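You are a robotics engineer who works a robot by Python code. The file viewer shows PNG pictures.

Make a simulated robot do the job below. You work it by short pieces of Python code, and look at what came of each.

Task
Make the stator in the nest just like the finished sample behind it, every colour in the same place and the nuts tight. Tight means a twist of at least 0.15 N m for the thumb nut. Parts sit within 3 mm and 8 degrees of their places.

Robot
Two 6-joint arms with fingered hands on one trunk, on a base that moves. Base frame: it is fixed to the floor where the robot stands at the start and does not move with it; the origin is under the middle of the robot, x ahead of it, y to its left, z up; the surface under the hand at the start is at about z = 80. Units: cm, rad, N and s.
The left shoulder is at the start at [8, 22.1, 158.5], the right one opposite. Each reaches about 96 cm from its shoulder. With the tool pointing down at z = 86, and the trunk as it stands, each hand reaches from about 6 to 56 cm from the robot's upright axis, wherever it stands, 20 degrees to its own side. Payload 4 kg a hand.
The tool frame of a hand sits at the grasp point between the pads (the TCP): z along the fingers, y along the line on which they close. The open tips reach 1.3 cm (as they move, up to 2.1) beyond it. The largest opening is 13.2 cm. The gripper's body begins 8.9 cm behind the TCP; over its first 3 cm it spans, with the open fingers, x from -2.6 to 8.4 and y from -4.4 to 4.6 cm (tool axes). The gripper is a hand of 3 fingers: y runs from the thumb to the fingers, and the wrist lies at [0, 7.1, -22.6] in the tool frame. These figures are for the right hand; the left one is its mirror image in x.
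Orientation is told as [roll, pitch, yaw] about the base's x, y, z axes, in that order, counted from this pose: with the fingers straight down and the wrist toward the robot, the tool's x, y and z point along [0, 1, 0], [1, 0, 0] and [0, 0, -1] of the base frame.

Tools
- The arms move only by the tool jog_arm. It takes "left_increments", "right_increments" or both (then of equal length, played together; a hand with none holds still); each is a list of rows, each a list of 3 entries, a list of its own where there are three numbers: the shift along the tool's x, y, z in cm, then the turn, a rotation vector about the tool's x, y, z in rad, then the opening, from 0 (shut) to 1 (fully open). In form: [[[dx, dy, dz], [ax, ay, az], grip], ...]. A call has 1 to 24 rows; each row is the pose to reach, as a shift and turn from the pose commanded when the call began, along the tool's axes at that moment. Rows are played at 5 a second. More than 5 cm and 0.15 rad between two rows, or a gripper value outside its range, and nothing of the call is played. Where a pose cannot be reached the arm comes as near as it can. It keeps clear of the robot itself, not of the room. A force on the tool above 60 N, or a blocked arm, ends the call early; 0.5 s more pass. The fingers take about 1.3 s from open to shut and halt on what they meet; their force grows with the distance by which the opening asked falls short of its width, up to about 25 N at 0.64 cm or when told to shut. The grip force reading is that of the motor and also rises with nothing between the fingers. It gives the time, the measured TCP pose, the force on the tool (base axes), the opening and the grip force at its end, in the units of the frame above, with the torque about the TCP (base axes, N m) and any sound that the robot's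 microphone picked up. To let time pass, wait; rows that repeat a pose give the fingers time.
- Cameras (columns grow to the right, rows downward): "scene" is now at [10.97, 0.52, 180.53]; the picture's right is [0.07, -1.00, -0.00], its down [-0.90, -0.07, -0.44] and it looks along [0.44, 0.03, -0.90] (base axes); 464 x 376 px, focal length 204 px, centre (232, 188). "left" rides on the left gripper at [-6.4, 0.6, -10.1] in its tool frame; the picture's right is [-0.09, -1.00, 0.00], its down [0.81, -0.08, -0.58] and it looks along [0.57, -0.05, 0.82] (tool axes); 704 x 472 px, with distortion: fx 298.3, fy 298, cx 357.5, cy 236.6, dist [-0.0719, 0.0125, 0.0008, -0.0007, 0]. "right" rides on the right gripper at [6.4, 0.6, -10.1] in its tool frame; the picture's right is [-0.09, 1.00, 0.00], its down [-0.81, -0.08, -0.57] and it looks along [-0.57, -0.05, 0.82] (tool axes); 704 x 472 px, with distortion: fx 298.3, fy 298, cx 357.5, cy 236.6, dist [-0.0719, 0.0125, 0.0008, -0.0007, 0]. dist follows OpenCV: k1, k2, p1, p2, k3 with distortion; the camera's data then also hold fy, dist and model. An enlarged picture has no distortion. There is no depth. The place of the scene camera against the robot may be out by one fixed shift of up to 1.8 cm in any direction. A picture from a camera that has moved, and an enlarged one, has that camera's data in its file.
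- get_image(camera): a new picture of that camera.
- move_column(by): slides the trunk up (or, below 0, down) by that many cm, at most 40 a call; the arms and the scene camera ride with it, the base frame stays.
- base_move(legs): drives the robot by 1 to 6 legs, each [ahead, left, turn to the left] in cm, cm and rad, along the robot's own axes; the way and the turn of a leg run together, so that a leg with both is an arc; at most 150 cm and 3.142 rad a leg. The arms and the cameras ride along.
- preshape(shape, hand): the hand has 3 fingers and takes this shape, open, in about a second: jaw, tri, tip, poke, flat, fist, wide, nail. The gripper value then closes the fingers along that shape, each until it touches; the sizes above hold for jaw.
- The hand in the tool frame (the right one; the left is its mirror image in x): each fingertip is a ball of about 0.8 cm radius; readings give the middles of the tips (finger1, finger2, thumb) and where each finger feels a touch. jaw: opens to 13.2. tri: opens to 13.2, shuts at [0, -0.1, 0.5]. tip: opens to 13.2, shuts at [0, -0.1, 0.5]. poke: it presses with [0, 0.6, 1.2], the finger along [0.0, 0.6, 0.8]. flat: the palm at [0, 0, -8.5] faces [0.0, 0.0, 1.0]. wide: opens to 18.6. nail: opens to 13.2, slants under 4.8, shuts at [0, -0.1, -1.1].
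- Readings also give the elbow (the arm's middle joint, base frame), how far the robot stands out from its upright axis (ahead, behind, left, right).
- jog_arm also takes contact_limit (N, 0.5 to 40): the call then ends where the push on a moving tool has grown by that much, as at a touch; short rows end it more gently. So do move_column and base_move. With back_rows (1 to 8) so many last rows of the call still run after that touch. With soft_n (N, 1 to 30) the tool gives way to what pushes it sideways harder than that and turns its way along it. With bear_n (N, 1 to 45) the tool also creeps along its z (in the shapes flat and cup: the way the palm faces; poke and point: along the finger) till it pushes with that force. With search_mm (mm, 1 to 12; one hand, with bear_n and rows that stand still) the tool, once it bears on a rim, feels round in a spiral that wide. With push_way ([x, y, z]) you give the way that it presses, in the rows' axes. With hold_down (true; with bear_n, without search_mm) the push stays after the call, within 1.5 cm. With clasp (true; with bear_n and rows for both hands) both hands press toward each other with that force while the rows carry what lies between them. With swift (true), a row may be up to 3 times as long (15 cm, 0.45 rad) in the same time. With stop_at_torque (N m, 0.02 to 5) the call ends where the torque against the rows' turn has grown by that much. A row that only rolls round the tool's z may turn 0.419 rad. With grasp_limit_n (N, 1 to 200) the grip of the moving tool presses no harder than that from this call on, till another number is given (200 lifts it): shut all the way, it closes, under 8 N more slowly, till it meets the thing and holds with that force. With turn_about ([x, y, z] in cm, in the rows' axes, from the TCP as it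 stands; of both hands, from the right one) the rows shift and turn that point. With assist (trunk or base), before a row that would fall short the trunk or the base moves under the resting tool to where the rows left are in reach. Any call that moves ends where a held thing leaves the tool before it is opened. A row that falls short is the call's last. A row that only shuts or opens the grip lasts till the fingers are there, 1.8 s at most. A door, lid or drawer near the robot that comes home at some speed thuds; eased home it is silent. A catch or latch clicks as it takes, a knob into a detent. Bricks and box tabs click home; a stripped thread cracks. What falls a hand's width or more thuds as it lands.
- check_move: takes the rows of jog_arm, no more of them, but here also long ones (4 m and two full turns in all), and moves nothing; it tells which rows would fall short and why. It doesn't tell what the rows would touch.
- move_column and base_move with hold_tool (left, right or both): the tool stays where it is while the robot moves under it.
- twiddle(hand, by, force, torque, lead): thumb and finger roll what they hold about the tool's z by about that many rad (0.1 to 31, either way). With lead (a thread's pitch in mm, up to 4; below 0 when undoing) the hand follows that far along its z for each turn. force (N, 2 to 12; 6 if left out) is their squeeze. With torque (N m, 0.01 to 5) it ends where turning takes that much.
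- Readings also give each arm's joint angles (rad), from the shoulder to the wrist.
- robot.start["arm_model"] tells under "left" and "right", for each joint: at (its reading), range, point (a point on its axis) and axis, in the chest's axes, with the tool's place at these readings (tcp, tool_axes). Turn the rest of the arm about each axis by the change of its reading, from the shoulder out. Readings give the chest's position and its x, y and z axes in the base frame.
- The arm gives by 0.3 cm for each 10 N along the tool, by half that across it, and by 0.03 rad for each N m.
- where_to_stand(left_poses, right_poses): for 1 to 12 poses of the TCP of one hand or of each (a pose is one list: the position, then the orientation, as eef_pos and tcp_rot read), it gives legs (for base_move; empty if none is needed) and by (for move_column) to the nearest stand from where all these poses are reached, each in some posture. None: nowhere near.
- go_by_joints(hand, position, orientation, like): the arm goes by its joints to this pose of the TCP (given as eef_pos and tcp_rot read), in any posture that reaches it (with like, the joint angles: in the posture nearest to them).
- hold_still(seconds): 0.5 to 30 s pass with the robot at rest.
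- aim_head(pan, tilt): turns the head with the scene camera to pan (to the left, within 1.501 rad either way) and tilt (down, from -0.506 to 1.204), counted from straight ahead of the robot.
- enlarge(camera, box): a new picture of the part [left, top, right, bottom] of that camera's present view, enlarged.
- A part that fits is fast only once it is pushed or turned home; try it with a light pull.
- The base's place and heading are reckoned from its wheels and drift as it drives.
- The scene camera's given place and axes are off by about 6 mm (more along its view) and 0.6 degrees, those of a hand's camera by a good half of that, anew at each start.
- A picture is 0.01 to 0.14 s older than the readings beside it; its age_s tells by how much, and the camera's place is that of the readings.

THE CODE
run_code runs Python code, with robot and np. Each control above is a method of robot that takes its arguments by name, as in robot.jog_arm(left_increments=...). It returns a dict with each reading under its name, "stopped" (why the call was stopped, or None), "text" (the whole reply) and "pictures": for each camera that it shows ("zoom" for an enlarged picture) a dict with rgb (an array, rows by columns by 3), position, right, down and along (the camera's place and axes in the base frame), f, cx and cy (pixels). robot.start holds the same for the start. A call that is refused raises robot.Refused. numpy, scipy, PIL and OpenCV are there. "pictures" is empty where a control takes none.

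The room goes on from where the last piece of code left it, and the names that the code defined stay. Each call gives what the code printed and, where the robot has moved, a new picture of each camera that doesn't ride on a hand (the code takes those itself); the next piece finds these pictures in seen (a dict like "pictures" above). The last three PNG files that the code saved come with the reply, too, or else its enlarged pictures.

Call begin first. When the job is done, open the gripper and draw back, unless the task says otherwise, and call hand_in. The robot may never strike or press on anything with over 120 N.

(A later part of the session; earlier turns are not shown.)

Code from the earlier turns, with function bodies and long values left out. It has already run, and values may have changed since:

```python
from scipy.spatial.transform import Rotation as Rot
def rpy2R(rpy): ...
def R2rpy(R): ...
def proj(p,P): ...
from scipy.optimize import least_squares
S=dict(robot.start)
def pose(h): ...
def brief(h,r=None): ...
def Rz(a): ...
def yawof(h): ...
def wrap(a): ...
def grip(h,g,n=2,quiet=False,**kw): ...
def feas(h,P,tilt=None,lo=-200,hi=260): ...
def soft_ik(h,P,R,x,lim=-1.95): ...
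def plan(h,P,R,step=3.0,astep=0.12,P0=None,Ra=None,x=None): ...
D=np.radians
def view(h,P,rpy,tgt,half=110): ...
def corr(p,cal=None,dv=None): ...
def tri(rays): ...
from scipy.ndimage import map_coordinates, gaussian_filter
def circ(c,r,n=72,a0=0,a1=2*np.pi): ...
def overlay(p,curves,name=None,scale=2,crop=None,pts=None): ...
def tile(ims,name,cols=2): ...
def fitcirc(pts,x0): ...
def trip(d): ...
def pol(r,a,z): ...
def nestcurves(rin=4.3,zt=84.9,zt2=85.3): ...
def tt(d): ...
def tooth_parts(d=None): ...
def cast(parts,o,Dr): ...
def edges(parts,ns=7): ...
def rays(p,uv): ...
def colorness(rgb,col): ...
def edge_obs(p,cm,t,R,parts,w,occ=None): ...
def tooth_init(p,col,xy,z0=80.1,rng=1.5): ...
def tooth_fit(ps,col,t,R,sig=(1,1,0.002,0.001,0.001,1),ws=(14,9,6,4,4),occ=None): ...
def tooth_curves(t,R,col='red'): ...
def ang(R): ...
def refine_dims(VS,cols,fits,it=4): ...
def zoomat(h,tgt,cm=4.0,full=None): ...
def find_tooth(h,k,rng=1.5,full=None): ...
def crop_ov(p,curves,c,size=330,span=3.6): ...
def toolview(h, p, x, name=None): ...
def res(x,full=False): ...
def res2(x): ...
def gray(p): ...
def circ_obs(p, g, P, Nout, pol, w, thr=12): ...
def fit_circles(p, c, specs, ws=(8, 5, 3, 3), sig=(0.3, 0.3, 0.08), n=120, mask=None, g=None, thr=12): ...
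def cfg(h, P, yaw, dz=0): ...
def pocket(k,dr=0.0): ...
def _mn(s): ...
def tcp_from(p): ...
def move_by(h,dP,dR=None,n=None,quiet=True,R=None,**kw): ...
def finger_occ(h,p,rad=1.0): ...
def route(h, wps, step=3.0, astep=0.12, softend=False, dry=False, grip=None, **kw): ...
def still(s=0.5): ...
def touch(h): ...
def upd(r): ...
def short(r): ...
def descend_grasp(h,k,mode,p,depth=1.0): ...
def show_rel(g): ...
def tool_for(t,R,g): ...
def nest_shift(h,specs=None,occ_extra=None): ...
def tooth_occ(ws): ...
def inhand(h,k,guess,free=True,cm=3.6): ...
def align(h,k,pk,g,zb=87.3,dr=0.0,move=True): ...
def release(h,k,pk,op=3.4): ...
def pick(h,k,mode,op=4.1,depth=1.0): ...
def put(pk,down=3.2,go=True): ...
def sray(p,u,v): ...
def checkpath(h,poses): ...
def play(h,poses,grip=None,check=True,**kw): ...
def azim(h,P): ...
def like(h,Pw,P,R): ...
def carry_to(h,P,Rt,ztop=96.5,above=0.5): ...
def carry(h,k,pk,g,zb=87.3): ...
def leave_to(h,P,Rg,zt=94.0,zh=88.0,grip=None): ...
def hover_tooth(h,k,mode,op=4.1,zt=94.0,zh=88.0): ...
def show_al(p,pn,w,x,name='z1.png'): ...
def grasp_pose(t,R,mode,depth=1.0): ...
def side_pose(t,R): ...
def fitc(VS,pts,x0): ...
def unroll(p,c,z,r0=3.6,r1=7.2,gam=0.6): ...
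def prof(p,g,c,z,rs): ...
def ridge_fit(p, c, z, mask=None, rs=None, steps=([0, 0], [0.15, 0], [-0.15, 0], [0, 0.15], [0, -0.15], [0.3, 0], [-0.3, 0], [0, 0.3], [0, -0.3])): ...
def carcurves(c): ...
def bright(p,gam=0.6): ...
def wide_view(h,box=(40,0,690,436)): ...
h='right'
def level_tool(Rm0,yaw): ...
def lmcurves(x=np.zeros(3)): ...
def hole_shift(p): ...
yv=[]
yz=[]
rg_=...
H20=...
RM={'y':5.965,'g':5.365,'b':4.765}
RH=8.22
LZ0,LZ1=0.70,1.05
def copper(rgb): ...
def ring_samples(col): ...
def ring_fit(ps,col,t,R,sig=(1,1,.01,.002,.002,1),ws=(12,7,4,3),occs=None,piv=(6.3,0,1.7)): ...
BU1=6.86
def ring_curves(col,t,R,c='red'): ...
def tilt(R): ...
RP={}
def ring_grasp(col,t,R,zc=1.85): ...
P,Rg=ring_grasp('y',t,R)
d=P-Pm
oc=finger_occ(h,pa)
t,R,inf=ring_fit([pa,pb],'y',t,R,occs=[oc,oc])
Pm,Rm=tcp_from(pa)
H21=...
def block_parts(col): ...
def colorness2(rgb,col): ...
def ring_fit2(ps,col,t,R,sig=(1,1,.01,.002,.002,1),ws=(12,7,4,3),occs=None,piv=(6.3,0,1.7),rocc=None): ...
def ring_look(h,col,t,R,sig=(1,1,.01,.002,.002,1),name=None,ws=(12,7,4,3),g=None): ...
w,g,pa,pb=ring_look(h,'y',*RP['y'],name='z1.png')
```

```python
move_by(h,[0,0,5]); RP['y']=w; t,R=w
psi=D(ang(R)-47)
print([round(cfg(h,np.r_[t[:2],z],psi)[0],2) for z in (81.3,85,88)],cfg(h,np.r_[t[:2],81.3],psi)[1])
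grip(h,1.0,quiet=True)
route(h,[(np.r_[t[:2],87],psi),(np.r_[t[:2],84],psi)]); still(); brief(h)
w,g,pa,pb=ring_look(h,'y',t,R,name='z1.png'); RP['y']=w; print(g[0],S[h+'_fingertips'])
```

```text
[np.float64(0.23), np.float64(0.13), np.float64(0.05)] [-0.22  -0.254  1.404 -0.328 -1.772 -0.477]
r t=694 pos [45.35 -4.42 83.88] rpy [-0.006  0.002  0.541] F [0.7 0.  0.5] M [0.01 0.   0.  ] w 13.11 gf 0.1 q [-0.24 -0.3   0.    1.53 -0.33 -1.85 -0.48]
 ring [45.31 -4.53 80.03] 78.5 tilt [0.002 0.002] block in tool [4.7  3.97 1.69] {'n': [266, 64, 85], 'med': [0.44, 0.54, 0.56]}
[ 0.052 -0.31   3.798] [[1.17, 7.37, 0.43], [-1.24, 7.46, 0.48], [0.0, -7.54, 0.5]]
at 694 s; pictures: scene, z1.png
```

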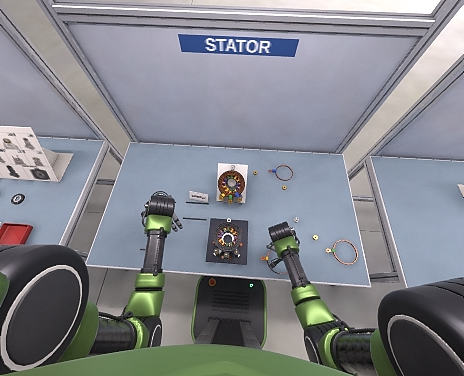

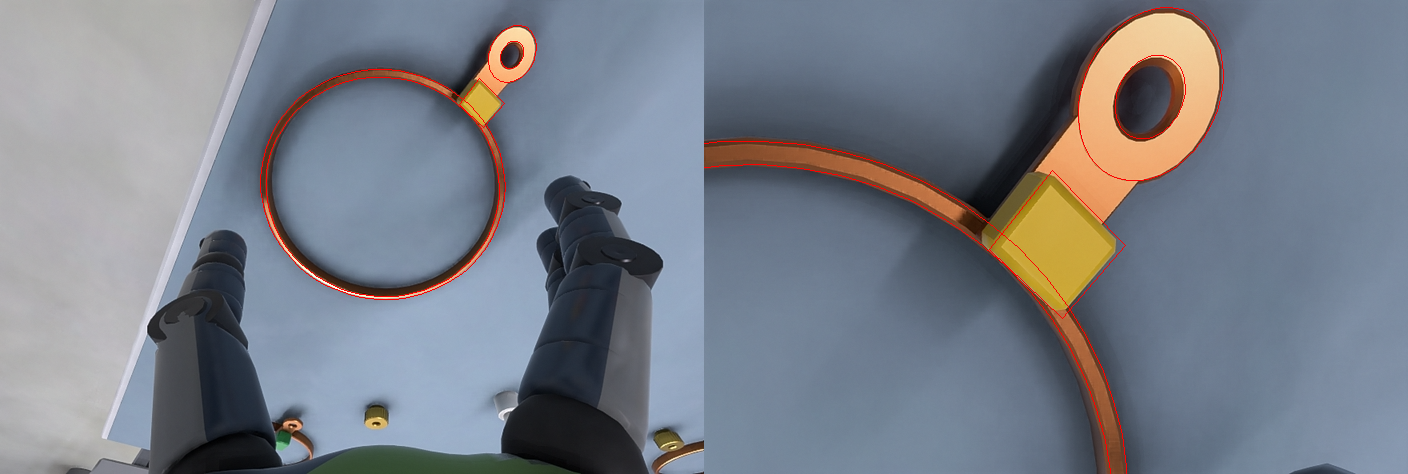

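```python
def ring_grab(h,col,w,pa,force=6,yoff=0.07):
    Pm,Rm=tcp_from(pa); d=w[0]-Rm@[0,yoff,0]-Pm; Rg=rpy2R([0,0,R2rpy(Rm)[2]])
    move_by(h,[d[0],d[1],82.0-Pm[2]],Rg@Rm.T)
    r=move_by(h,[0,0,-1.1],n=11,contact_limit=3,quiet=False); still(); print(touch(h),S[h+'_mean force'])
    move_by(h,[0,0,0.1],n=1)
    grip(h,0.0,n=2,grasp_limit_n=force); still(); print(S[h+'_mean force'])
    w,g,pa,pb=ring_look(h,col,*w,sig=(1,1,.05,.02,.02,1))
    move_by(h,[0,0,1.5],n=4); still(1.0); print(S[h+'_mean force'],touch(h))
    return ring_look(h,col,*w,sig=(.3,.3,.3,.1,.1,.1),g=g,name='z1.png')
w,g,pa,pb=ring_grab(h,'y',w,pa)
```

```text
r t=698 pos [45.   -4.56 81.23] rpy [ 0.001 -0.003  0.541] F [ 0.1 -0.2  2. ] M [ 0.05 -0.06 -0.01] w 13.01 gf 0.1 q [-0.22 -0.28  0.    1.43 -0.32 -1.77 -0.47] STOP: stopped in row 11 (right hand): the force on the tool changed by as much as was asked; the commanded pose now lies on the row's line, as far along as the tool got
[[1.16, 7.37, 1.36], [-1.22, 7.43, 1.24], [0.04, -7.45, 1.22]] [-0.01, -0.5, 2.28]
r t=700 pos [45.   -4.62 81.35] rpy [ 0.    -0.002  0.54 ] F [0.7 0.1 0.1] M [-0.04  0.07  0.02] w 11.88 gf 6.5 q [-0.22 -0.28  0.    1.43 -0.32 -1.77 -0.47]
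   tips [[1.28, 6.62, 0.57], [-1.21, 6.61, 0.65], [-0.1, -6.82, 0.49]] {'right_touch': [[1.14, 6.0, 0.56], [-1.06, 6.07, 0.6], [0.02, -6.2, 0.64]]}
[-0.26, -0.42, 0.26]
 ring [45.08 -4.63 80.11] 78.3 tilt [0.002 0.005] block in tool [ 4.62  4.29 -0.67] {'n': [250, 64, 69], 'med': [0.49, 0.45, 0.97]}
r t=702 pos [44.88 -4.4  82.49] rpy [ 0.002 -0.001  0.543] F [-0.2  0.4 -0.5] M [ 0.02 -0.02  0.01] w 10.74 gf 5.7 q [-0.22 -0.3   0.    1.48 -0.33 -1.8  -0.48] STOP: stopped in row 4 (right hand): the held thing left the tool; the commanded pose is now the measured one
[-0.02, -0.12, 0.23] None
 ring [45.43 -4.37 80.  ] 78.3 tilt [0.003 0.004] block in tool [4.55 4.71 0.43] {'n': [214, 64, 69], 'med': [0.43, 0.42, 0.88]}
at 704 s; pictures: scene, z1.png
```

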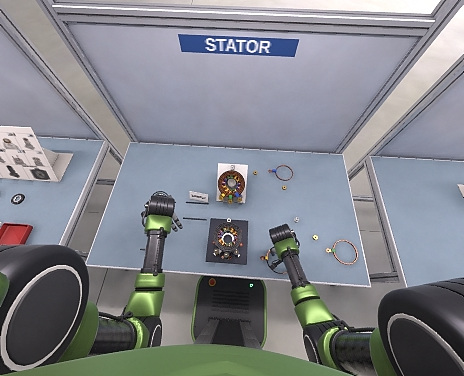

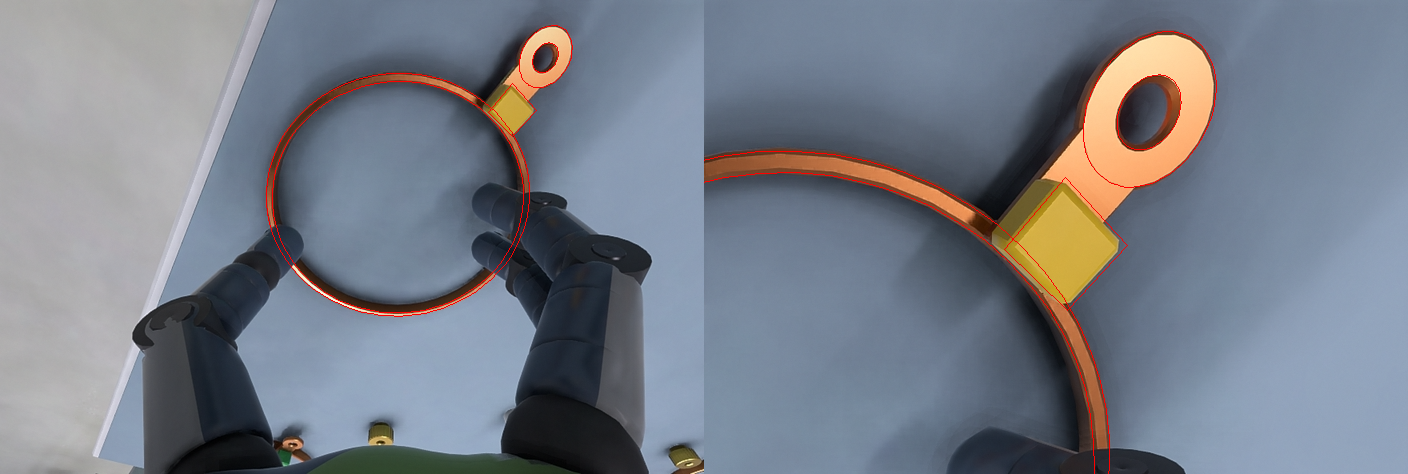

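```python
RP['y']=w; t,R=w
move_by(h,[0,0,3],n=3); grip(h,1.25/13.2,quiet=True)
def block_pose(col,t,R,yb=0.15,zt=0.1):
    Rg=rpy2R([0,0,D(ang(R))]); uc=(RM[col]-0.15+6.83)/2
    return t+R@[uc,0,2.07]-Rg@[0,yb,zt],Rg
P,Rg=block_pose('y',t,R)
route(h,[(pose(h)[0]+[0,0,1],None),(P+[0,0,4],Rg),(P+[0,0,1.6],Rg)]); still()
for i in range(2):
    w,g,pa,pb=ring_look(h,'y',*w); P,Rg=block_pose('y',*w); Pm,Rm=tcp_from(pa); d=P-Pm; d[2]+=1.4
    move_by(h,d,Rg@Rm.T); still()
r=move_by(h,[0,0,-1.6],n=12,contact_limit=3,quiet=False); still(); print(touch(h),S[h+'_mean force'],S[h+'_fingertips'])
w,g,pa,pb=ring_look(h,'y',*w,name='z1.png')
```

```text
ring [45.39 -4.44 79.98] 78.3 tilt [0.003 0.002] block in tool [0.14 0.06 1.75] {'n': [204, 0, 62], 'med': [0.45, None, 0.62]}
 ring [45.58 -4.49 80.03] 78.1 tilt [0.003 0.006] block in tool [-0.1   0.07  1.62] {'n': [214, 0, 64], 'med': [0.73, None, 0.3]}
r t=716 pos [46.61  1.51 82.19] rpy [0.003 0.004 1.366] F [0.5 0.7 1.4] M [ 0.03 -0.03  0.  ] w 1.16 gf 0.2 q [-0.66 -0.3   0.    1.48 -0.53 -1.65 -0.81] STOP: stopped in row 12 (right hand): the force on the tool changed by as much as was asked; the commanded pose now lies on the row's line, as far along as the tool got
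[[0.71, 1.54, 1.12], [-0.72, 1.41, 1.14], None] [0.31, -0.41, 2.57] [[1.18, 1.41, 0.51], [-1.21, 1.39, 0.58], [0.07, -1.47, 0.35]]
 ring [45.51 -4.31 80.03] 78.9 tilt [0.003 0.007] block in tool [0.02 0.29 0.21] {'n': [154, 0, 23], 'med': [0.87, None, 1.17]}
at 717 s; pictures: scene, z1.png
```

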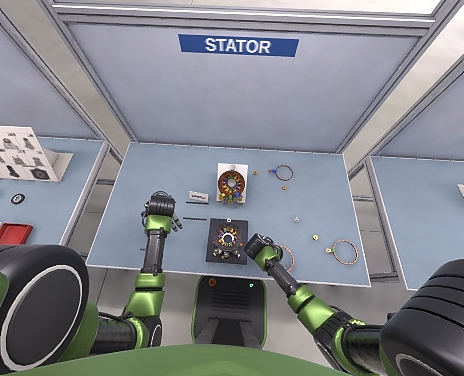

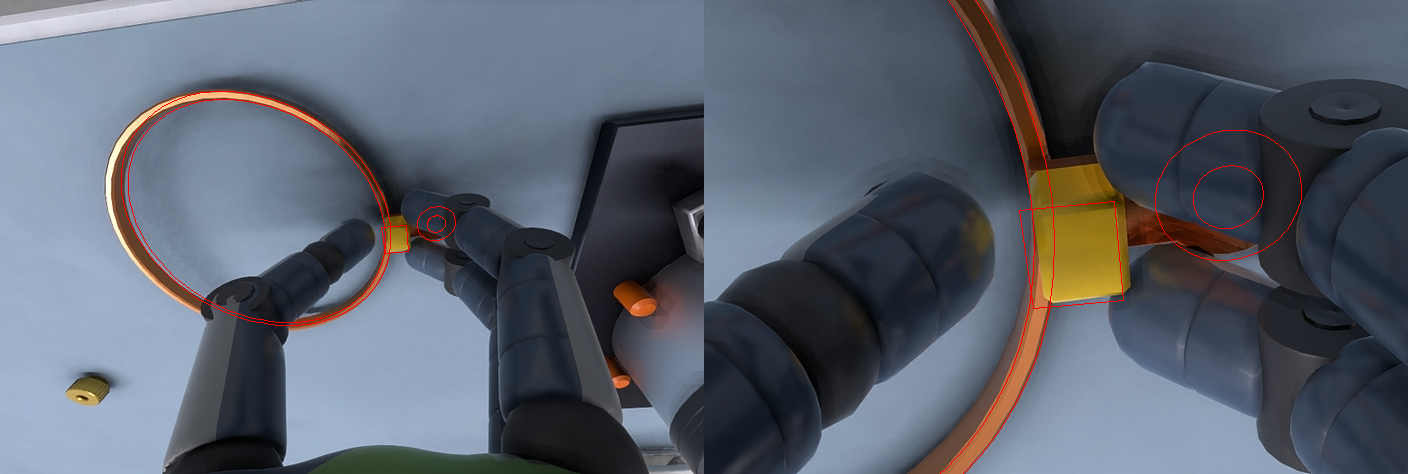

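```python
move_by(h,[0,0,0.3],n=3); still()
Pm,Rm=pose(h); piv=Rm@np.array([0,1.3,0.5]); dR=Rot.from_rotvec(Rm[:,0]*(-0.14)).as_matrix()
print('thumb dz',(dR@(Rm@np.array([0,-1.0,0.4])-piv)+piv-Rm@np.array([0,-1.0,0.4])))
move_by(h,piv-dR@piv,dR,n=4); still()
w,g,pa,pb=ring_look(h,'y',*RP['y']); print(touch(h),S[h+'_mean force'])
move_by(h,[0,0,-0.15],n=2); still(1.0)
w,g,pa,pb=ring_look(h,'y',*w,sig=(1,1,.05,.05,.05,1),name='z1.png'); print(touch(h),S[h+'_mean force']); brief(h)
Pm,Rm=tcp_from(pa); print([np.round(w[1].T@(Pm+Rm@np.array(tp)-w[0]),2) for tp in S[h+'_fingertips']])
```

```text
thumb dz [-0.     0.007 -0.322]
 ring [45.51 -4.35 80.04] 77.2 tilt [0.002 0.008] block in tool [-0.11  0.34  0.41] {'n': [228, 0, 46], 'med': [0.86, None, 1.84]}
[None, [-0.72, 1.22, 1.07], None] [0.35, -0.16, 0.68]
 ring [45.47 -4.37 80.  ] 77.9 tilt [0.017 0.006] block in tool [0.04 0.39 0.18] {'n': [230, 0, 56], 'med': [0.54, None, 0.88]}
[[0.76, 1.32, 1.0], [-0.73, 1.43, 1.3], None] [-0.46, -0.29, 1.69]
r t=722 pos [46.75  1.49 82.13] rpy [ 0.007 -0.132  1.362] F [-0.1  0.7  2.2] M [ 0.02 -0.03 -0.01] w 1.15 gf 0.0 q [-0.54 -0.35  0.    1.54 -0.47 -1.52 -0.91]
[array([7.4 , 1.18, 1.88]), array([ 7.39, -1.25,  1.82]), array([4.52, 0.02, 1.64])]
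at 722 s; pictures: scene, z1.png
```

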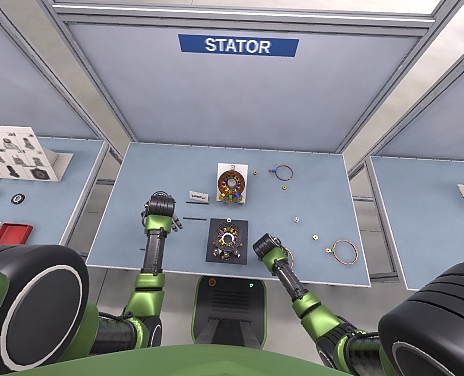

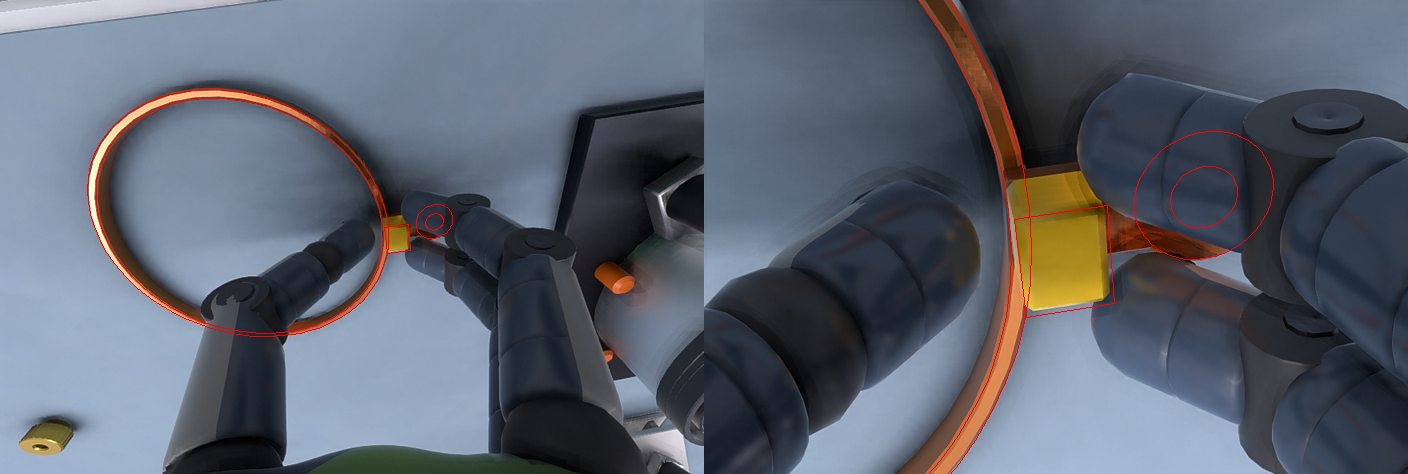

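```python
grip(h,0.0,n=3,grasp_limit_n=15); still(); print(S[h+'_mean force'])
w,g,pa,pb=ring_look(h,'y',*w,sig=(1,1,.05,.05,.05,1))
r=move_by(h,[0,0,1.2],n=6); still(1.0); print(S[h+'_mean force'],touch(h))
w,g,pa,pb=ring_look(h,'y',*w,sig=(.1,.1,.1,.1,.1,.1),g=g,ws=(20,12,7,4,3),name='z1.png')
```

```text
r t=723 pos [46.63  1.5  82.25] rpy [ 0.007 -0.132  1.362] F [-0.3  0.4 -0.4] M [-0.01  0.04  0.01] w 0.48 gf 11.8 q [-0.54 -0.35  0.    1.53 -0.47 -1.52 -0.91]
   tips [[1.16, 1.26, 0.49], [-1.23, 0.63, 0.34], [0.07, -0.79, 0.28]] {'right_touch': [[0.67, 0.95, 0.51], [-0.62, 0.8, 0.33], [0.0, -0.2, 0.43]]}
[-0.45, 0.19, 0.06]
 ring [45.78 -4.29 80.15] 79.6 tilt [-0.007  0.004] block in tool [-0.    0.38  0.18] {'n': [215, 2, 11], 'med': [0.64, 0.12, 2.32]}
[0.02, -0.43, -0.93] [[0.69, 0.91, 0.41], [-0.52, 0.77, 0.27], [-0.01, -0.28, 0.33]]
 ring [45.97 -4.33 80.66] 81.5 tilt [-0.062 -0.082] block in tool [0.05 0.35 0.07] {'n': [208, 0, 17], 'med': [0.46, None, 1.79]}
at 726 s; pictures: scene, z1.png
```

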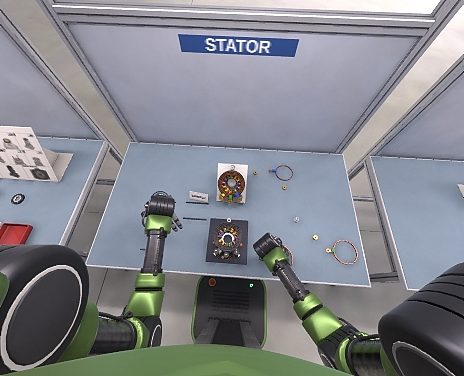

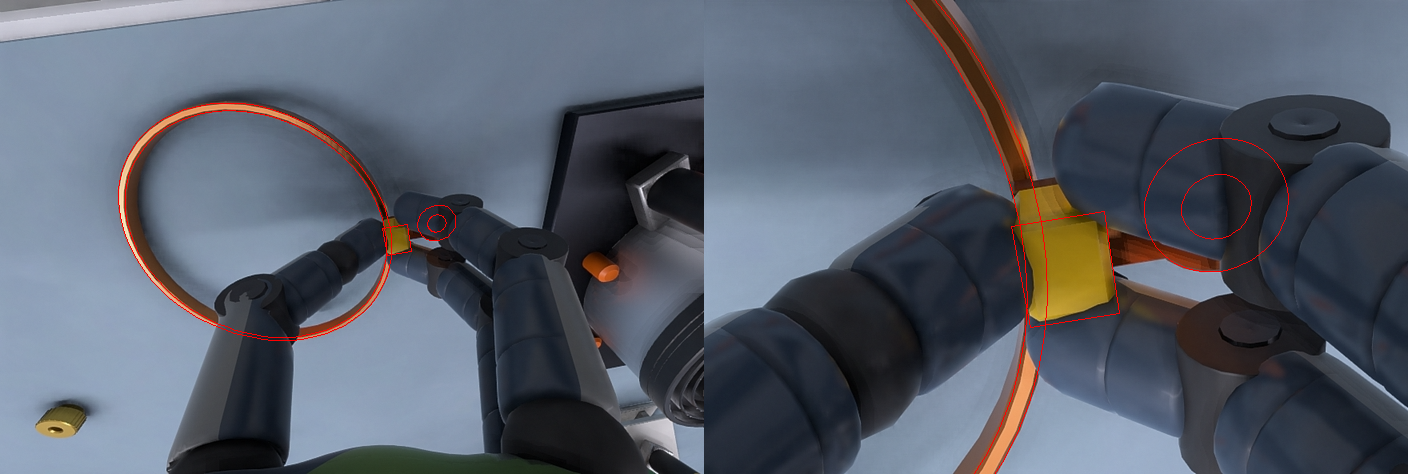

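```python
r=move_by(h,[0,0,1.0],n=5); still(1.0); print(S[h+'_mean force'],touch(h))
w,g,pa,pb=ring_look(h,'y',*w,sig=(.1,.1,.1,.1,.1,.1),g=g,ws=(25,15,7,4,3))
still(5); print(S[h+'_mean force'],touch(h),S[h+'_fingertips'])
w,g,pa,pb=ring_look(h,'y',*w,sig=(.1,.1,.1,.1,.1,.1),g=g,ws=(20,12,7,4,3),name='z1.png')
```

```text
[0.02, -0.14, -0.85] [[0.71, 0.88, 0.35], [-0.49, 0.56, 0.4], [-0.01, -0.14, 0.32]]
 ring [46.12 -4.18 81.84] 81.9 tilt [-0.054 -0.093] block in tool [0.03 0.36 0.06] {'n': [209, 0, 17], 'med': [0.36, None, 1.62]}
[0.0, -0.04, -0.97] [[0.65, 0.94, 0.35], [-0.6, 0.47, 0.25], [0.05, -0.14, 0.35]] [[1.21, 1.11, 0.52], [-1.2, 0.39, 0.29], [0.09, -0.72, 0.32]]
 ring [45.95 -4.05 81.74] 79.4 tilt [-0.114 -0.119] block in tool [0.08 0.41 0.01] {'n': [202, 10, 14], 'med': [0.37, 0.43, 2.2]}
at 734 s; pictures: scene, z1.png
```

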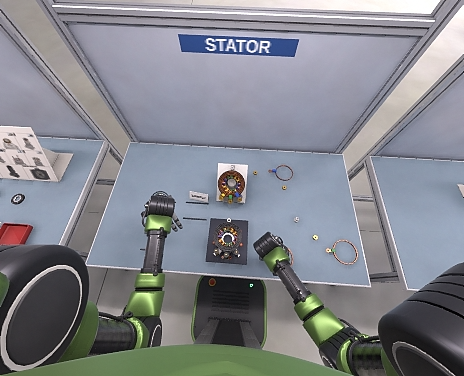

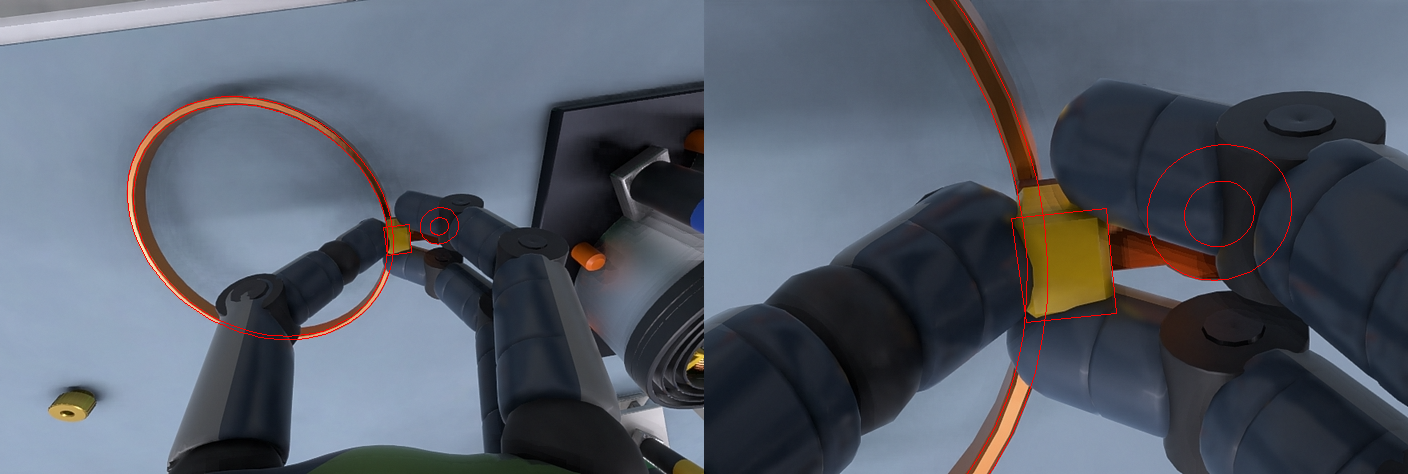

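```python
r=move_by(h,[0,0,-2.1],n=10,contact_limit=4,quiet=False); still()
grip(h,1.6/13.2,n=3); move_by(h,[0,0,2.5]); still()
t=w[0].copy(); t[2]=80.03
w,g,pa,pb=ring_look(h,'y',t,Rz(D(ang(w[1]))),ws=(25,15,7,4,3),name='z1.png'); RP['y']=w
```

```text
r t=736 pos [46.62  1.55 82.34] rpy [ 0.007 -0.132  1.364] F [ 0.1  0.4 -0.7] M [-0.04  0.    0.01] w 0.45 gf 15.2 q [-0.54 -0.35  0.    1.54 -0.47 -1.52 -0.92]
r t=738 pos [46.53  1.41 82.36] rpy [ 0.007 -0.132  1.362] F [-0.2 -0.6 -0.1] M [ 0.   -0.03  0.  ] w 1.65 gf 0.0 q [-0.54 -0.36  0.    1.54 -0.47 -1.52 -0.91]
   tips [[1.17, 1.45, 0.51], [-1.19, 2.03, 0.63], [0.04, -1.8, 0.39]] {'right_touch': [[0.66, 1.05, 0.7], [-0.69, 2.03, 1.46], None]}
 ring [46.6  -4.51 80.05] 86.8 tilt [0.    0.002] block in tool [-0.22  0.02  2.77] {'n': [213, 24, 67], 'med': [0.4, 0.34, 1.08]}
at 740 s; pictures: scene, z1.png
```

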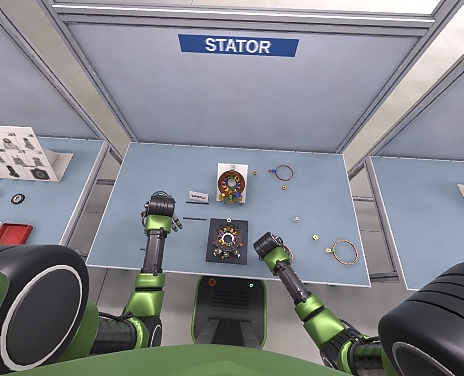

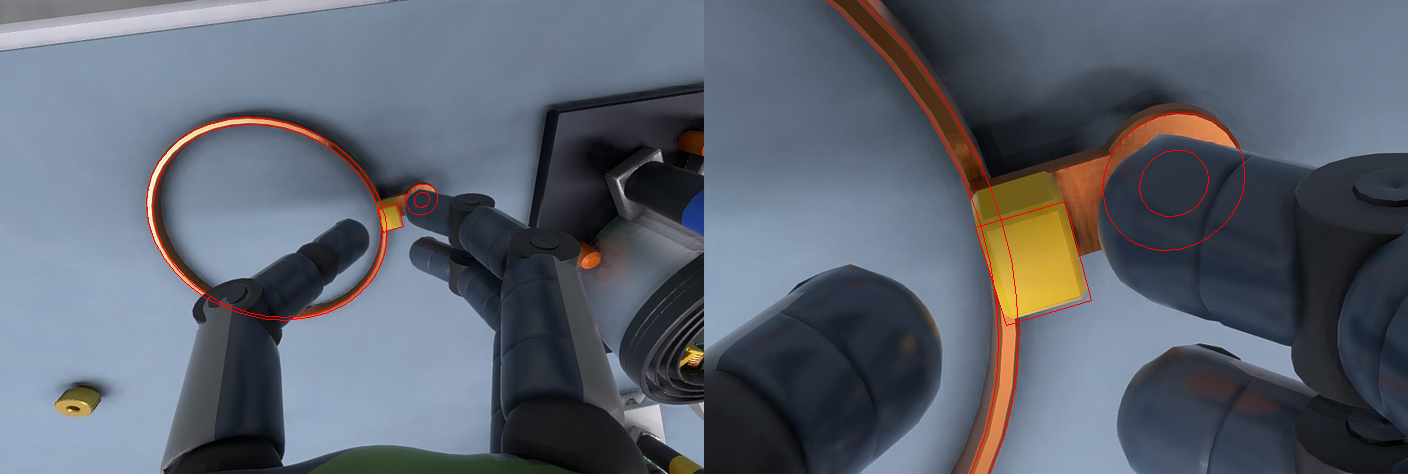

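```python
t,R=w; move_by(h,[0,0,2.5]); psi=D(ang(R)-47)
route(h,[(np.r_[t[:2],87.5],psi)],grip=1.0); route(h,[(np.r_[t[:2],83.5],psi)]); still()
w,g,pa,pb=ring_look(h,'y',t,R)
Pm,Rm=tcp_from(pa); d=w[0]-Rm@[0,-0.05,0]-Pm; Rg=rpy2R([0,0,R2rpy(Rm)[2]])
move_by(h,[d[0],d[1],81.7-Pm[2]],Rg@Rm.T); grip(h,12.5/13.2,n=3)
r=grip(h,12.5/13.2,n=8,bear_n=18); print(S[h+'_mean force'])
r=grip(h,0.0,n=6,bear_n=18,grasp_limit_n=18); print(S[h+'_mean force'])
w,g,pa,pb=ring_look(h,'y',*w,sig=(1,1,.05,.02,.02,1),name='z1.png')
```

```text
ring [46.62 -4.57 80.05] 87.0 tilt [0.    0.002] block in tool [4.64 4.27 1.4 ] {'n': [264, 64, 68], 'med': [0.3, 0.35, 0.82]}
r t=747 pos [46.59 -4.44 81.6 ] rpy [-0.005 -0.002  0.692] F [ 0.6 -1.   0.2] M [-0.02  0.    0.01] w 12.51 gf 2.7 q [-0.27 -0.26  0.    1.42 -0.39 -1.75 -0.57]
   tips [[1.24, 6.84, 0.53], [-1.23, 6.79, 0.79], [0.03, -6.77, 0.63]] {'right_touch': [[1.13, 6.1, 0.92], [-0.99, 6.13, 0.82], [-0.02, -6.0, 0.99]]}
r t=748 pos [46.51 -4.55 81.38] rpy [-0.005 -0.004  0.692] F [-0.2  0.2  0. ] M [-0.03 -0.01  0.  ] w 12.41 gf 0.0 q [-0.27 -0.26  0.    1.42 -0.39 -1.74 -0.57] STOP: stopped in row 2 (right hand): the held thing left the tool; the commanded pose is now the measured one
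   tips [[1.16, 7.08, 0.56], [-1.14, 7.14, 0.52], [0.02, -7.2, 0.41]] {}
[0.44, 0.21, -0.19]
r t=750 pos [46.56 -4.47 81.29] rpy [-0.007  0.002  0.69 ] F [-1.8 -1.4 17.8] M [-0.04  0.04 -0.01] w 11.34 gf 18.2 q [-0.27 -0.25  0.    1.41 -0.39 -1.74 -0.56]
   tips [[1.27, 6.5, 0.51], [-1.22, 6.49, 0.43], [0.04, -6.64, 0.45]] {'right_touch': [[1.15, 6.15, 0.72], [-0.96, 5.97, 0.56], [0.04, -6.13, 0.6]]}
[-1.69, -1.3, 18.71]
 ring [46.66 -4.42 80.02] 87.1 tilt [0.002 0.003] block in tool [ 4.69  4.27 -0.75] {'n': [249, 64, 70], 'med': [0.43, 0.38, 1.09]}
at 750 s; pictures: scene, z1.png
```

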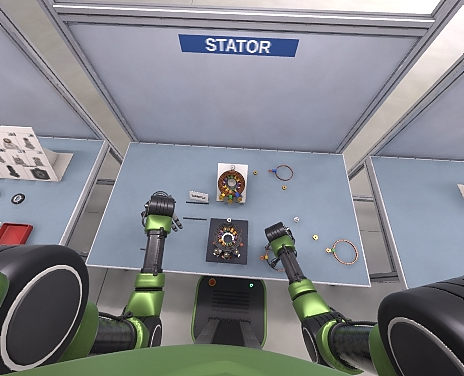

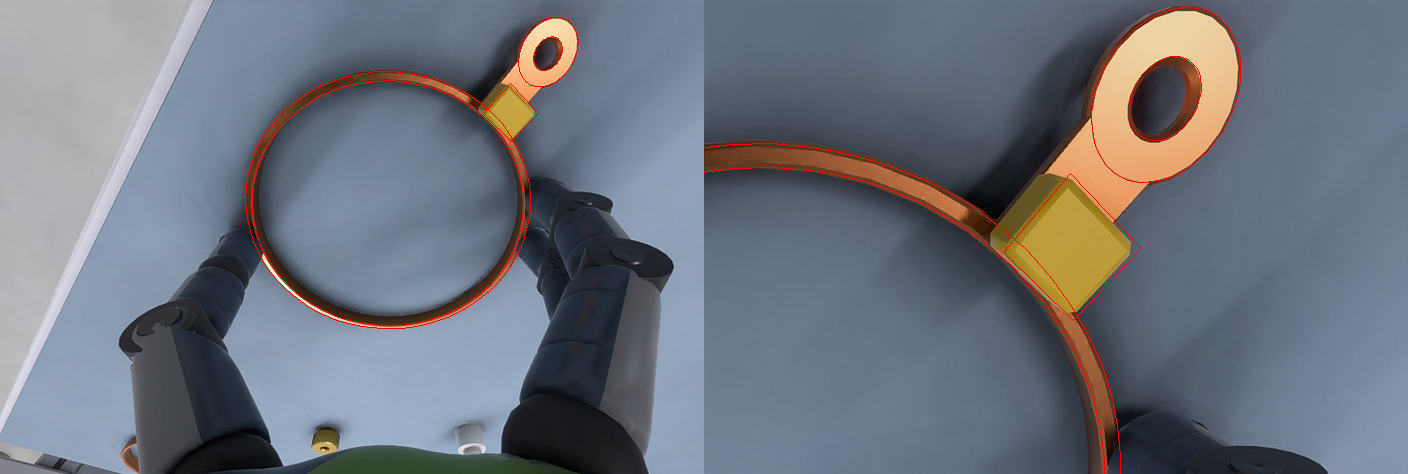

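```python
r=move_by(h,[0,0,1.0],n=8,quiet=False); still(1.0); print(S[h+'_mean force'],touch(h),S[h+'_fingertips'])
w,g,pa,pb=ring_look(h,'y',*w,sig=(.3,.3,.3,.1,.1,.1),name='z1.png',ws=(20,12,7,4,3))
```

```text
r t=752 pos [46.49 -4.58 81.92] rpy [-0.002  0.001  0.694] F [-0.9 -1.6  3. ] M [ 0.   -0.03  0.02] w 10.49 gf 11.5 q [-0.27 -0.26  0.    1.44 -0.39 -1.76 -0.57]
[-1.45, -2.06, 6.5] [[0.86, 5.82, 1.38], [-0.88, 5.8, 1.39], [-0.13, -6.26, 1.31]] [[1.21, 5.53, 0.57], [-1.2, 5.55, 0.56], [0.03, -5.62, 0.5]]
 ring [46.42 -4.59 80.14] 87.4 tilt [0.007 0.004] block in tool [4.71 4.18 0.02] {'n': [217, 64, 69], 'med': [0.43, 0.34, 1.12]}
at 753 s; pictures: scene, z1.png
```

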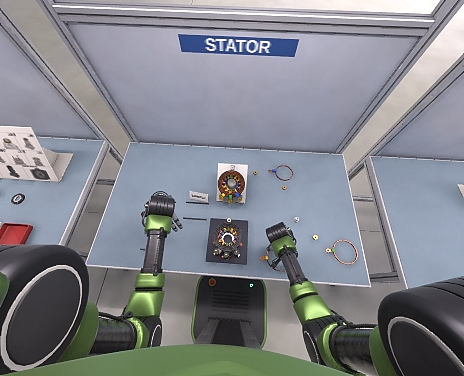

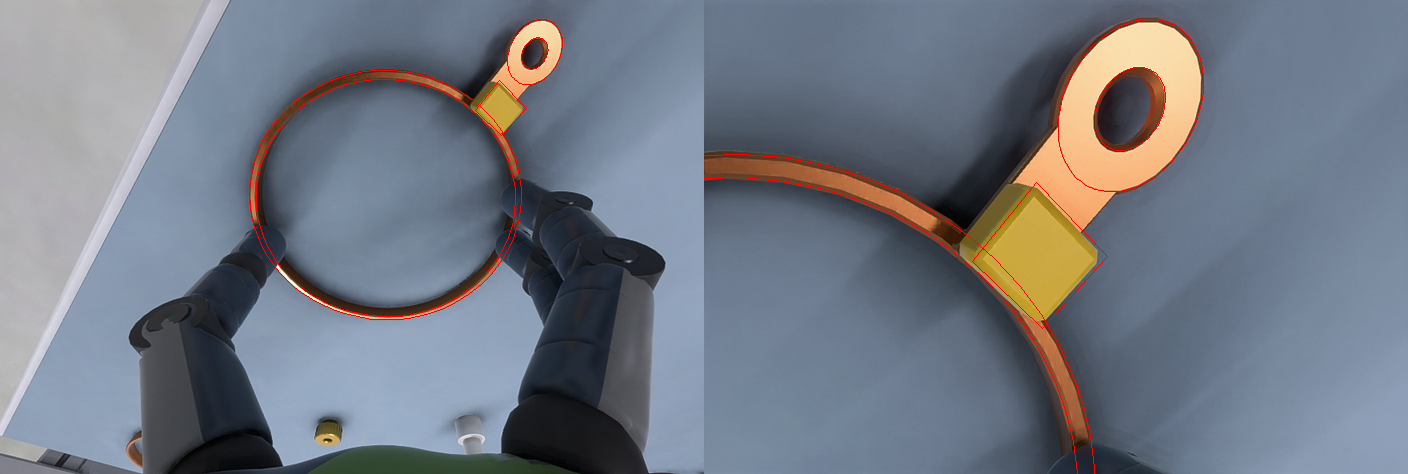

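```python
H22='''
def block_pose(col,t,R,yb=0.15,zt=0.15,tl=0.10):
    Rg=rpy2R([0,0,D(ang(R))])@Rot.from_rotvec([-tl,0,0]).as_matrix(); uc=(RM[col]-0.15+6.83)/2
    return t+R@[uc,0,2.07]-Rg@[0,yb,zt],Rg
def tips_in(h,w,pa):
    Pm,Rm=tcp_from(pa); return [np.round(w[1].T@(Pm+Rm@np.array(tp)-w[0]),2).tolist() for tp in S[h+'_fingertips']]
'''
open('helpers.py','a').write(H22); exec(H22)
grip(h,1.0,n=2,quiet=True); move_by(h,[0,0,4]); grip(h,1.2/13.2,quiet=True)
t=w[0].copy(); t[2]=80.03; w=(t,Rz(D(ang(w[1])))); P,Rg=block_pose('y',*w)
route(h,[(P+[0,0,4.5],Rg),(P+[0,0,1.6],Rg)]); still()
for i in range(2):
    w,g,pa,pb=ring_look(h,'y',*w); P,Rg=block_pose('y',*w); Pm,Rm=tcp_from(pa); d=P-Pm; d[2]+=1.2
    move_by(h,d,Rg@Rm.T); still()
r=move_by(h,[0,0,-1.2],n=10,contact_limit=3,quiet=False); still(); print(touch(h),S[h+'_mean force'])
w,g,pa,pb=ring_look(h,'y',*w,sig=(1,1,.05,.05,.05,1),name='z1.png'); print(tips_in(h,w,pa))
```

```text
ring [45.18 -6.12 80.03] 72.6 tilt [ 0. -0.] block in tool [-0.35 -1.95  1.66] {'n': [173, 0, 12], 'med': [0.43, None, 0.93]}
 ring [45.22 -6.1  80.05] 76.2 tilt [0.    0.002] block in tool [ 0.34 -0.01  1.34] {'n': [211, 0, 27], 'med': [0.59, None, 1.57]}
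r t=768 pos [46.52 -0.22 82.47] rpy [-0.002 -0.102  1.327] F [ 0.1 -0.2  0.9] M [ 0.01 -0.02 -0.01] w 1.26 gf 0.0 q [-0.5  -0.36  0.    1.55 -0.5  -1.53 -0.91] STOP: stopped in row 10 (right hand): the force on the tool changed by as much as was asked; the commanded pose now lies on the row's line, as far along as the tool got
[[1.26, 1.27, 1.36], None, None] [0.41, 0.07, 1.53]
 ring [45.21 -5.99 80.04] 78.9 tilt [ 0.003 -0.003] block in tool [0.4  0.14 0.42] {'n': [222, 0, 16], 'med': [0.45, None, 1.88]}
[[7.68, 0.66, 2.1], [7.55, -1.64, 2.1], [4.71, -0.32, 1.91]]
at 769 s; pictures: scene, z1.png
```

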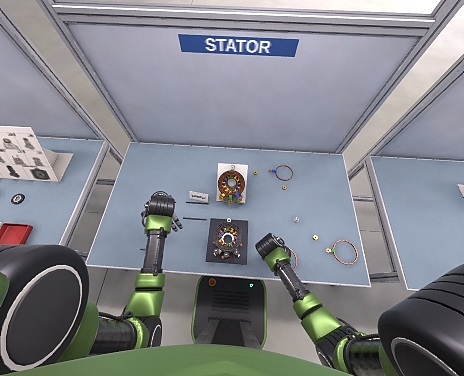

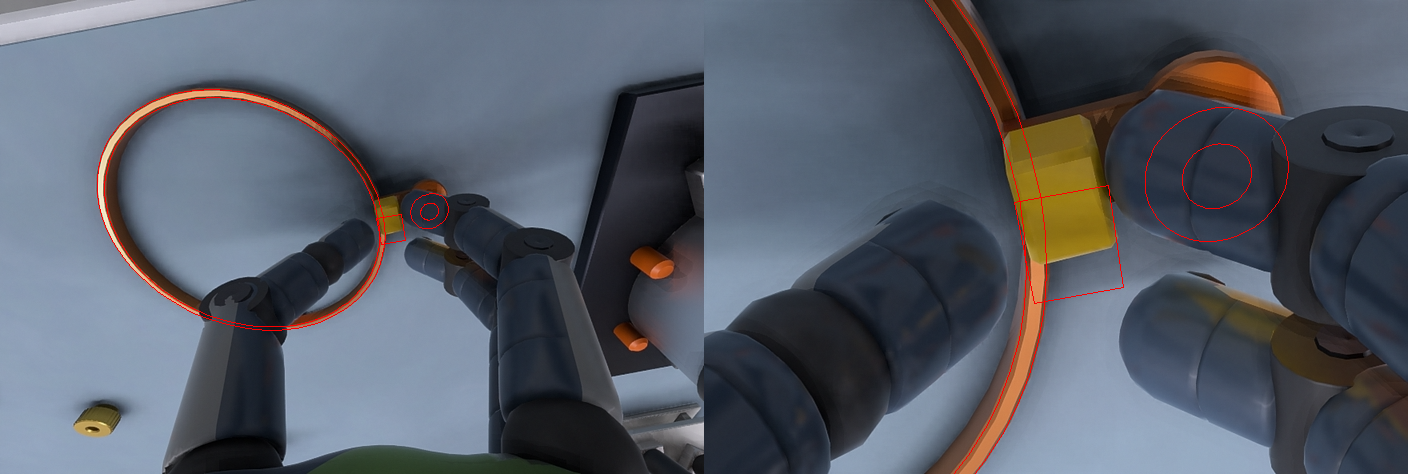

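```python
H23='''
def ring_init(p,col,c,z0=80.03,rng=2.5):
    cm=gaussian_filter(copper(p['rgb']),1.0); a=np.radians(np.arange(0,360,5)); N=np.c_[np.cos(a),np.sin(a)]; g=np.arange(-rng,rng+.01,0.1); XY=np.array([(i,j) for i in g for j in g])+c[:2]
    q=XY[:,None]+RM[col]*N[None]; uv=proj(p,np.c_[q.reshape(-1,2),np.full(q.shape[0]*q.shape[1],z0+0.5)])
    sc=map_coordinates(cm,[uv[:,1],uv[:,0]],order=0,mode='constant').reshape(len(XY),-1).mean(1); c=XY[sc.argmax()]
    bm=colorness2(p['rgb'],col); th=np.radians(np.arange(0,360,0.5)); L=np.array([(u,v,2.05) for u in np.linspace(RM[col],6.7,5) for v in np.linspace(-.55,.55,5)]+[(u,v,1.5) for u in np.linspace(RM[col],6.7,3) for v in np.linspace(-.6,.6,5)])
    s2=[]
    for t_ in th:
        uv=proj(p,L@Rz(t_).T+[c[0],c[1],z0]); s2.append(map_coordinates(bm,[uv[:,1],uv[:,0]],order=1,mode='constant').mean())
    s2=gaussian_filter(np.array(s2),2,mode='wrap')
    return np.r_[c,z0],Rz(th[s2.argmax()]),(round(float(sc.max()),2),round(float(s2.max()),2))
def ring_find(h,col,c,name=None,rng=2.5):
    pa=wide_view(h,(0,0,640,430)); t,R,sc=ring_init(pa,col,c,rng=rng); print(' init',np.round(t,2),round(ang(R),1),sc)
    return ring_look(h,col,t,R,name=name)
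def to_block(h,col,w,**kw):
    for i in range(3):
        w,g,pa,pb=ring_find(h,col,w[0],rng=1.0 if i else 2.5); P,Rg=block_pose(col,*w,**kw); Pm,Rm=tcp_from(pa); d=P-Pm; d[2]+=1.2
        if np.abs(d).max()<0.08: break
        move_by(h,d*(1 if i==0 else 0.8),Rg@Rm.T); still()
    r=move_by(h,[0,0,-1.2],n=10,contact_limit=3,quiet=False); still(); print(touch(h),S[h+'_mean force'])
    w,g,pa,pb=ring_look(h,col,*w,sig=(1,1,.05,.05,.05,1),name='z1.png'); print(tips_in(h,w,pa)); return w,g,pa,pb
'''
open('helpers.py','a').write(H23); exec(H23)
move_by(h,[0,0,1.5]); still()
w,g,pa,pb=to_block(h,'y',w)
```

```text
init [45.21 -6.09 80.03] 84.5 (0.84, 0.96)
 ring [45.17 -6.08 80.06] 82.7 tilt [0.    0.004] block in tool [0.81 0.03 1.94] {'n': [201, 36, 56], 'med': [0.47, 0.43, 1.65]}
 init [45.27 -6.08 80.03] 85.0 (0.84, 0.94)
 ring [45.2  -6.05 80.04] 82.8 tilt [0.001 0.001] block in tool [-0.01  0.04  1.33] {'n': [210, 0, 57], 'med': [0.44, None, 0.73]}
r t=774 pos [45.82  0.06 82.17] rpy [ 0.    -0.103  1.443] F [-0.9 -0.1  2.7] M [ 0.02 -0.02 -0.01] w 1.24 gf 0.0 q [-0.53 -0.39  0.    1.56 -0.53 -1.48 -0.97]
[[0.7, 1.45, 1.3], [-0.76, 1.38, 1.27], None] [0.04, -0.68, 2.32]
 ring [45.25 -6.02 80.47] 83.3 tilt [0.02  0.067] block in tool [-0.03  0.33  0.2 ] {'n': [230, 4, 56], 'med': [0.51, 0.17, 0.97]}
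[[7.53, 1.28, 1.97], [7.43, -1.16, 2.07], [4.59, 0.03, 1.55]]
at 774 s; pictures: scene, z1.png
```

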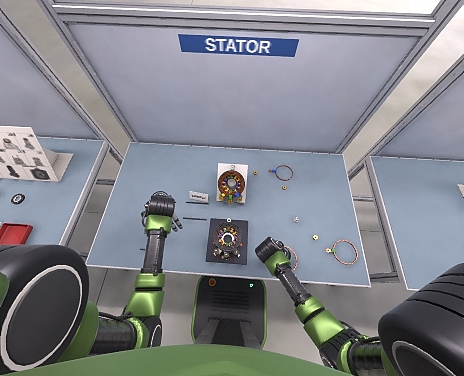

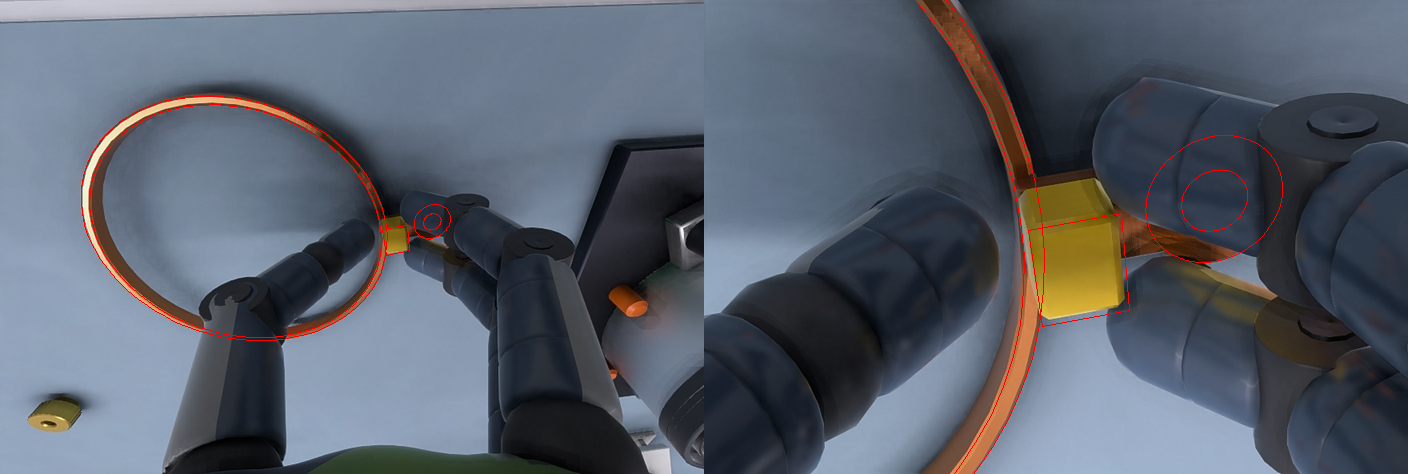

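```python
grip(h,0.35/13.2,n=4,grasp_limit_n=9); still(); print(S[h+'_mean force'])
w,g,pa,pb=ring_look(h,'y',*w,sig=(.2,.2,.1,.1,.1,.1),ws=(20,12,7,4,3)); print(tips_in(h,w,pa))
r=move_by(h,[0,0,2.2],n=10); still(1.0); print(S[h+'_mean force'],touch(h),S[h+'_fingertips'],S[h+'_grip_force'])
w,g,pa,pb=ring_look(h,'y',*w,sig=(.1,.1,.1,.1,.1,.1),g=g,ws=(30,18,10,6,4,3)); print(tips_in(h,w,pa))
still(5); print(S[h+'_mean force'],touch(h),S[h+'_fingertips'],S[h+'_grip_force'])
w,g,pa,pb=ring_look(h,'y',*w,sig=(.1,.1,.1,.1,.1,.1),g=g,ws=(20,12,7,4,3),name='z1.png')
```

```text
r t=776 pos [45.74  0.07 82.17] rpy [ 0.002 -0.103  1.443] F [-0.4  0.9  0.5] M [ 0.01 -0.04  0.  ] w 1.04 gf 6.6 q [-0.53 -0.38  0.    1.55 -0.53 -1.48 -0.97]
   tips [[1.19, 1.07, 0.46], [-1.24, 0.97, 0.39], [-0.01, -1.09, 0.19]] {'right_touch': [[0.7, 0.63, 0.32], [-0.6, 0.64, 0.41], [-0.06, -0.32, 0.27]]}
[0.23, 0.06, -0.01]
 ring [45.29 -6.01 80.08] 83.7 tilt [ 0.006 -0.001] block in tool [-0.01  0.13  0.08] {'n': [218, 8, 24], 'med': [0.46, 0.47, 1.64]}
[[7.32, 1.18, 1.78], [7.17, -1.24, 1.86], [5.13, 0.02, 1.84]]
[-0.01, -0.02, -0.98] [[0.77, 0.56, 0.43], [-0.56, 0.51, 0.57], [-0.04, -0.36, 0.35]] [[1.17, 0.95, 0.41], [-1.18, 0.87, 0.41], [-0.06, -1.12, 0.28]] 9.2
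 ring [45.2  -5.73 81.15] 82.8 tilt [ 0.003 -0.171] block in tool [-0.03  0.06  0.21] {'n': [215, 0, 21], 'med': [0.49, None, 1.29]}
[[7.21, 1.19, 1.8], [7.12, -1.16, 1.82], [5.15, -0.03, 2.08]]
[-0.07, -0.11, -0.88] [[0.74, 0.54, 0.48], [-0.77, 0.65, 0.46], [0.01, -0.33, 0.39]] [[1.17, 0.95, 0.41], [-1.19, 1.0, 0.36], [-0.06, -1.12, 0.28]] 9.0
 ring [45.22 -5.72 81.14] 82.7 tilt [-0.003 -0.17 ] block in tool [-0.04  0.07  0.22] {'n': [216, 0, 25], 'med': [0.51, None, 0.9]}
at 785 s; pictures: scene, z1.png
```

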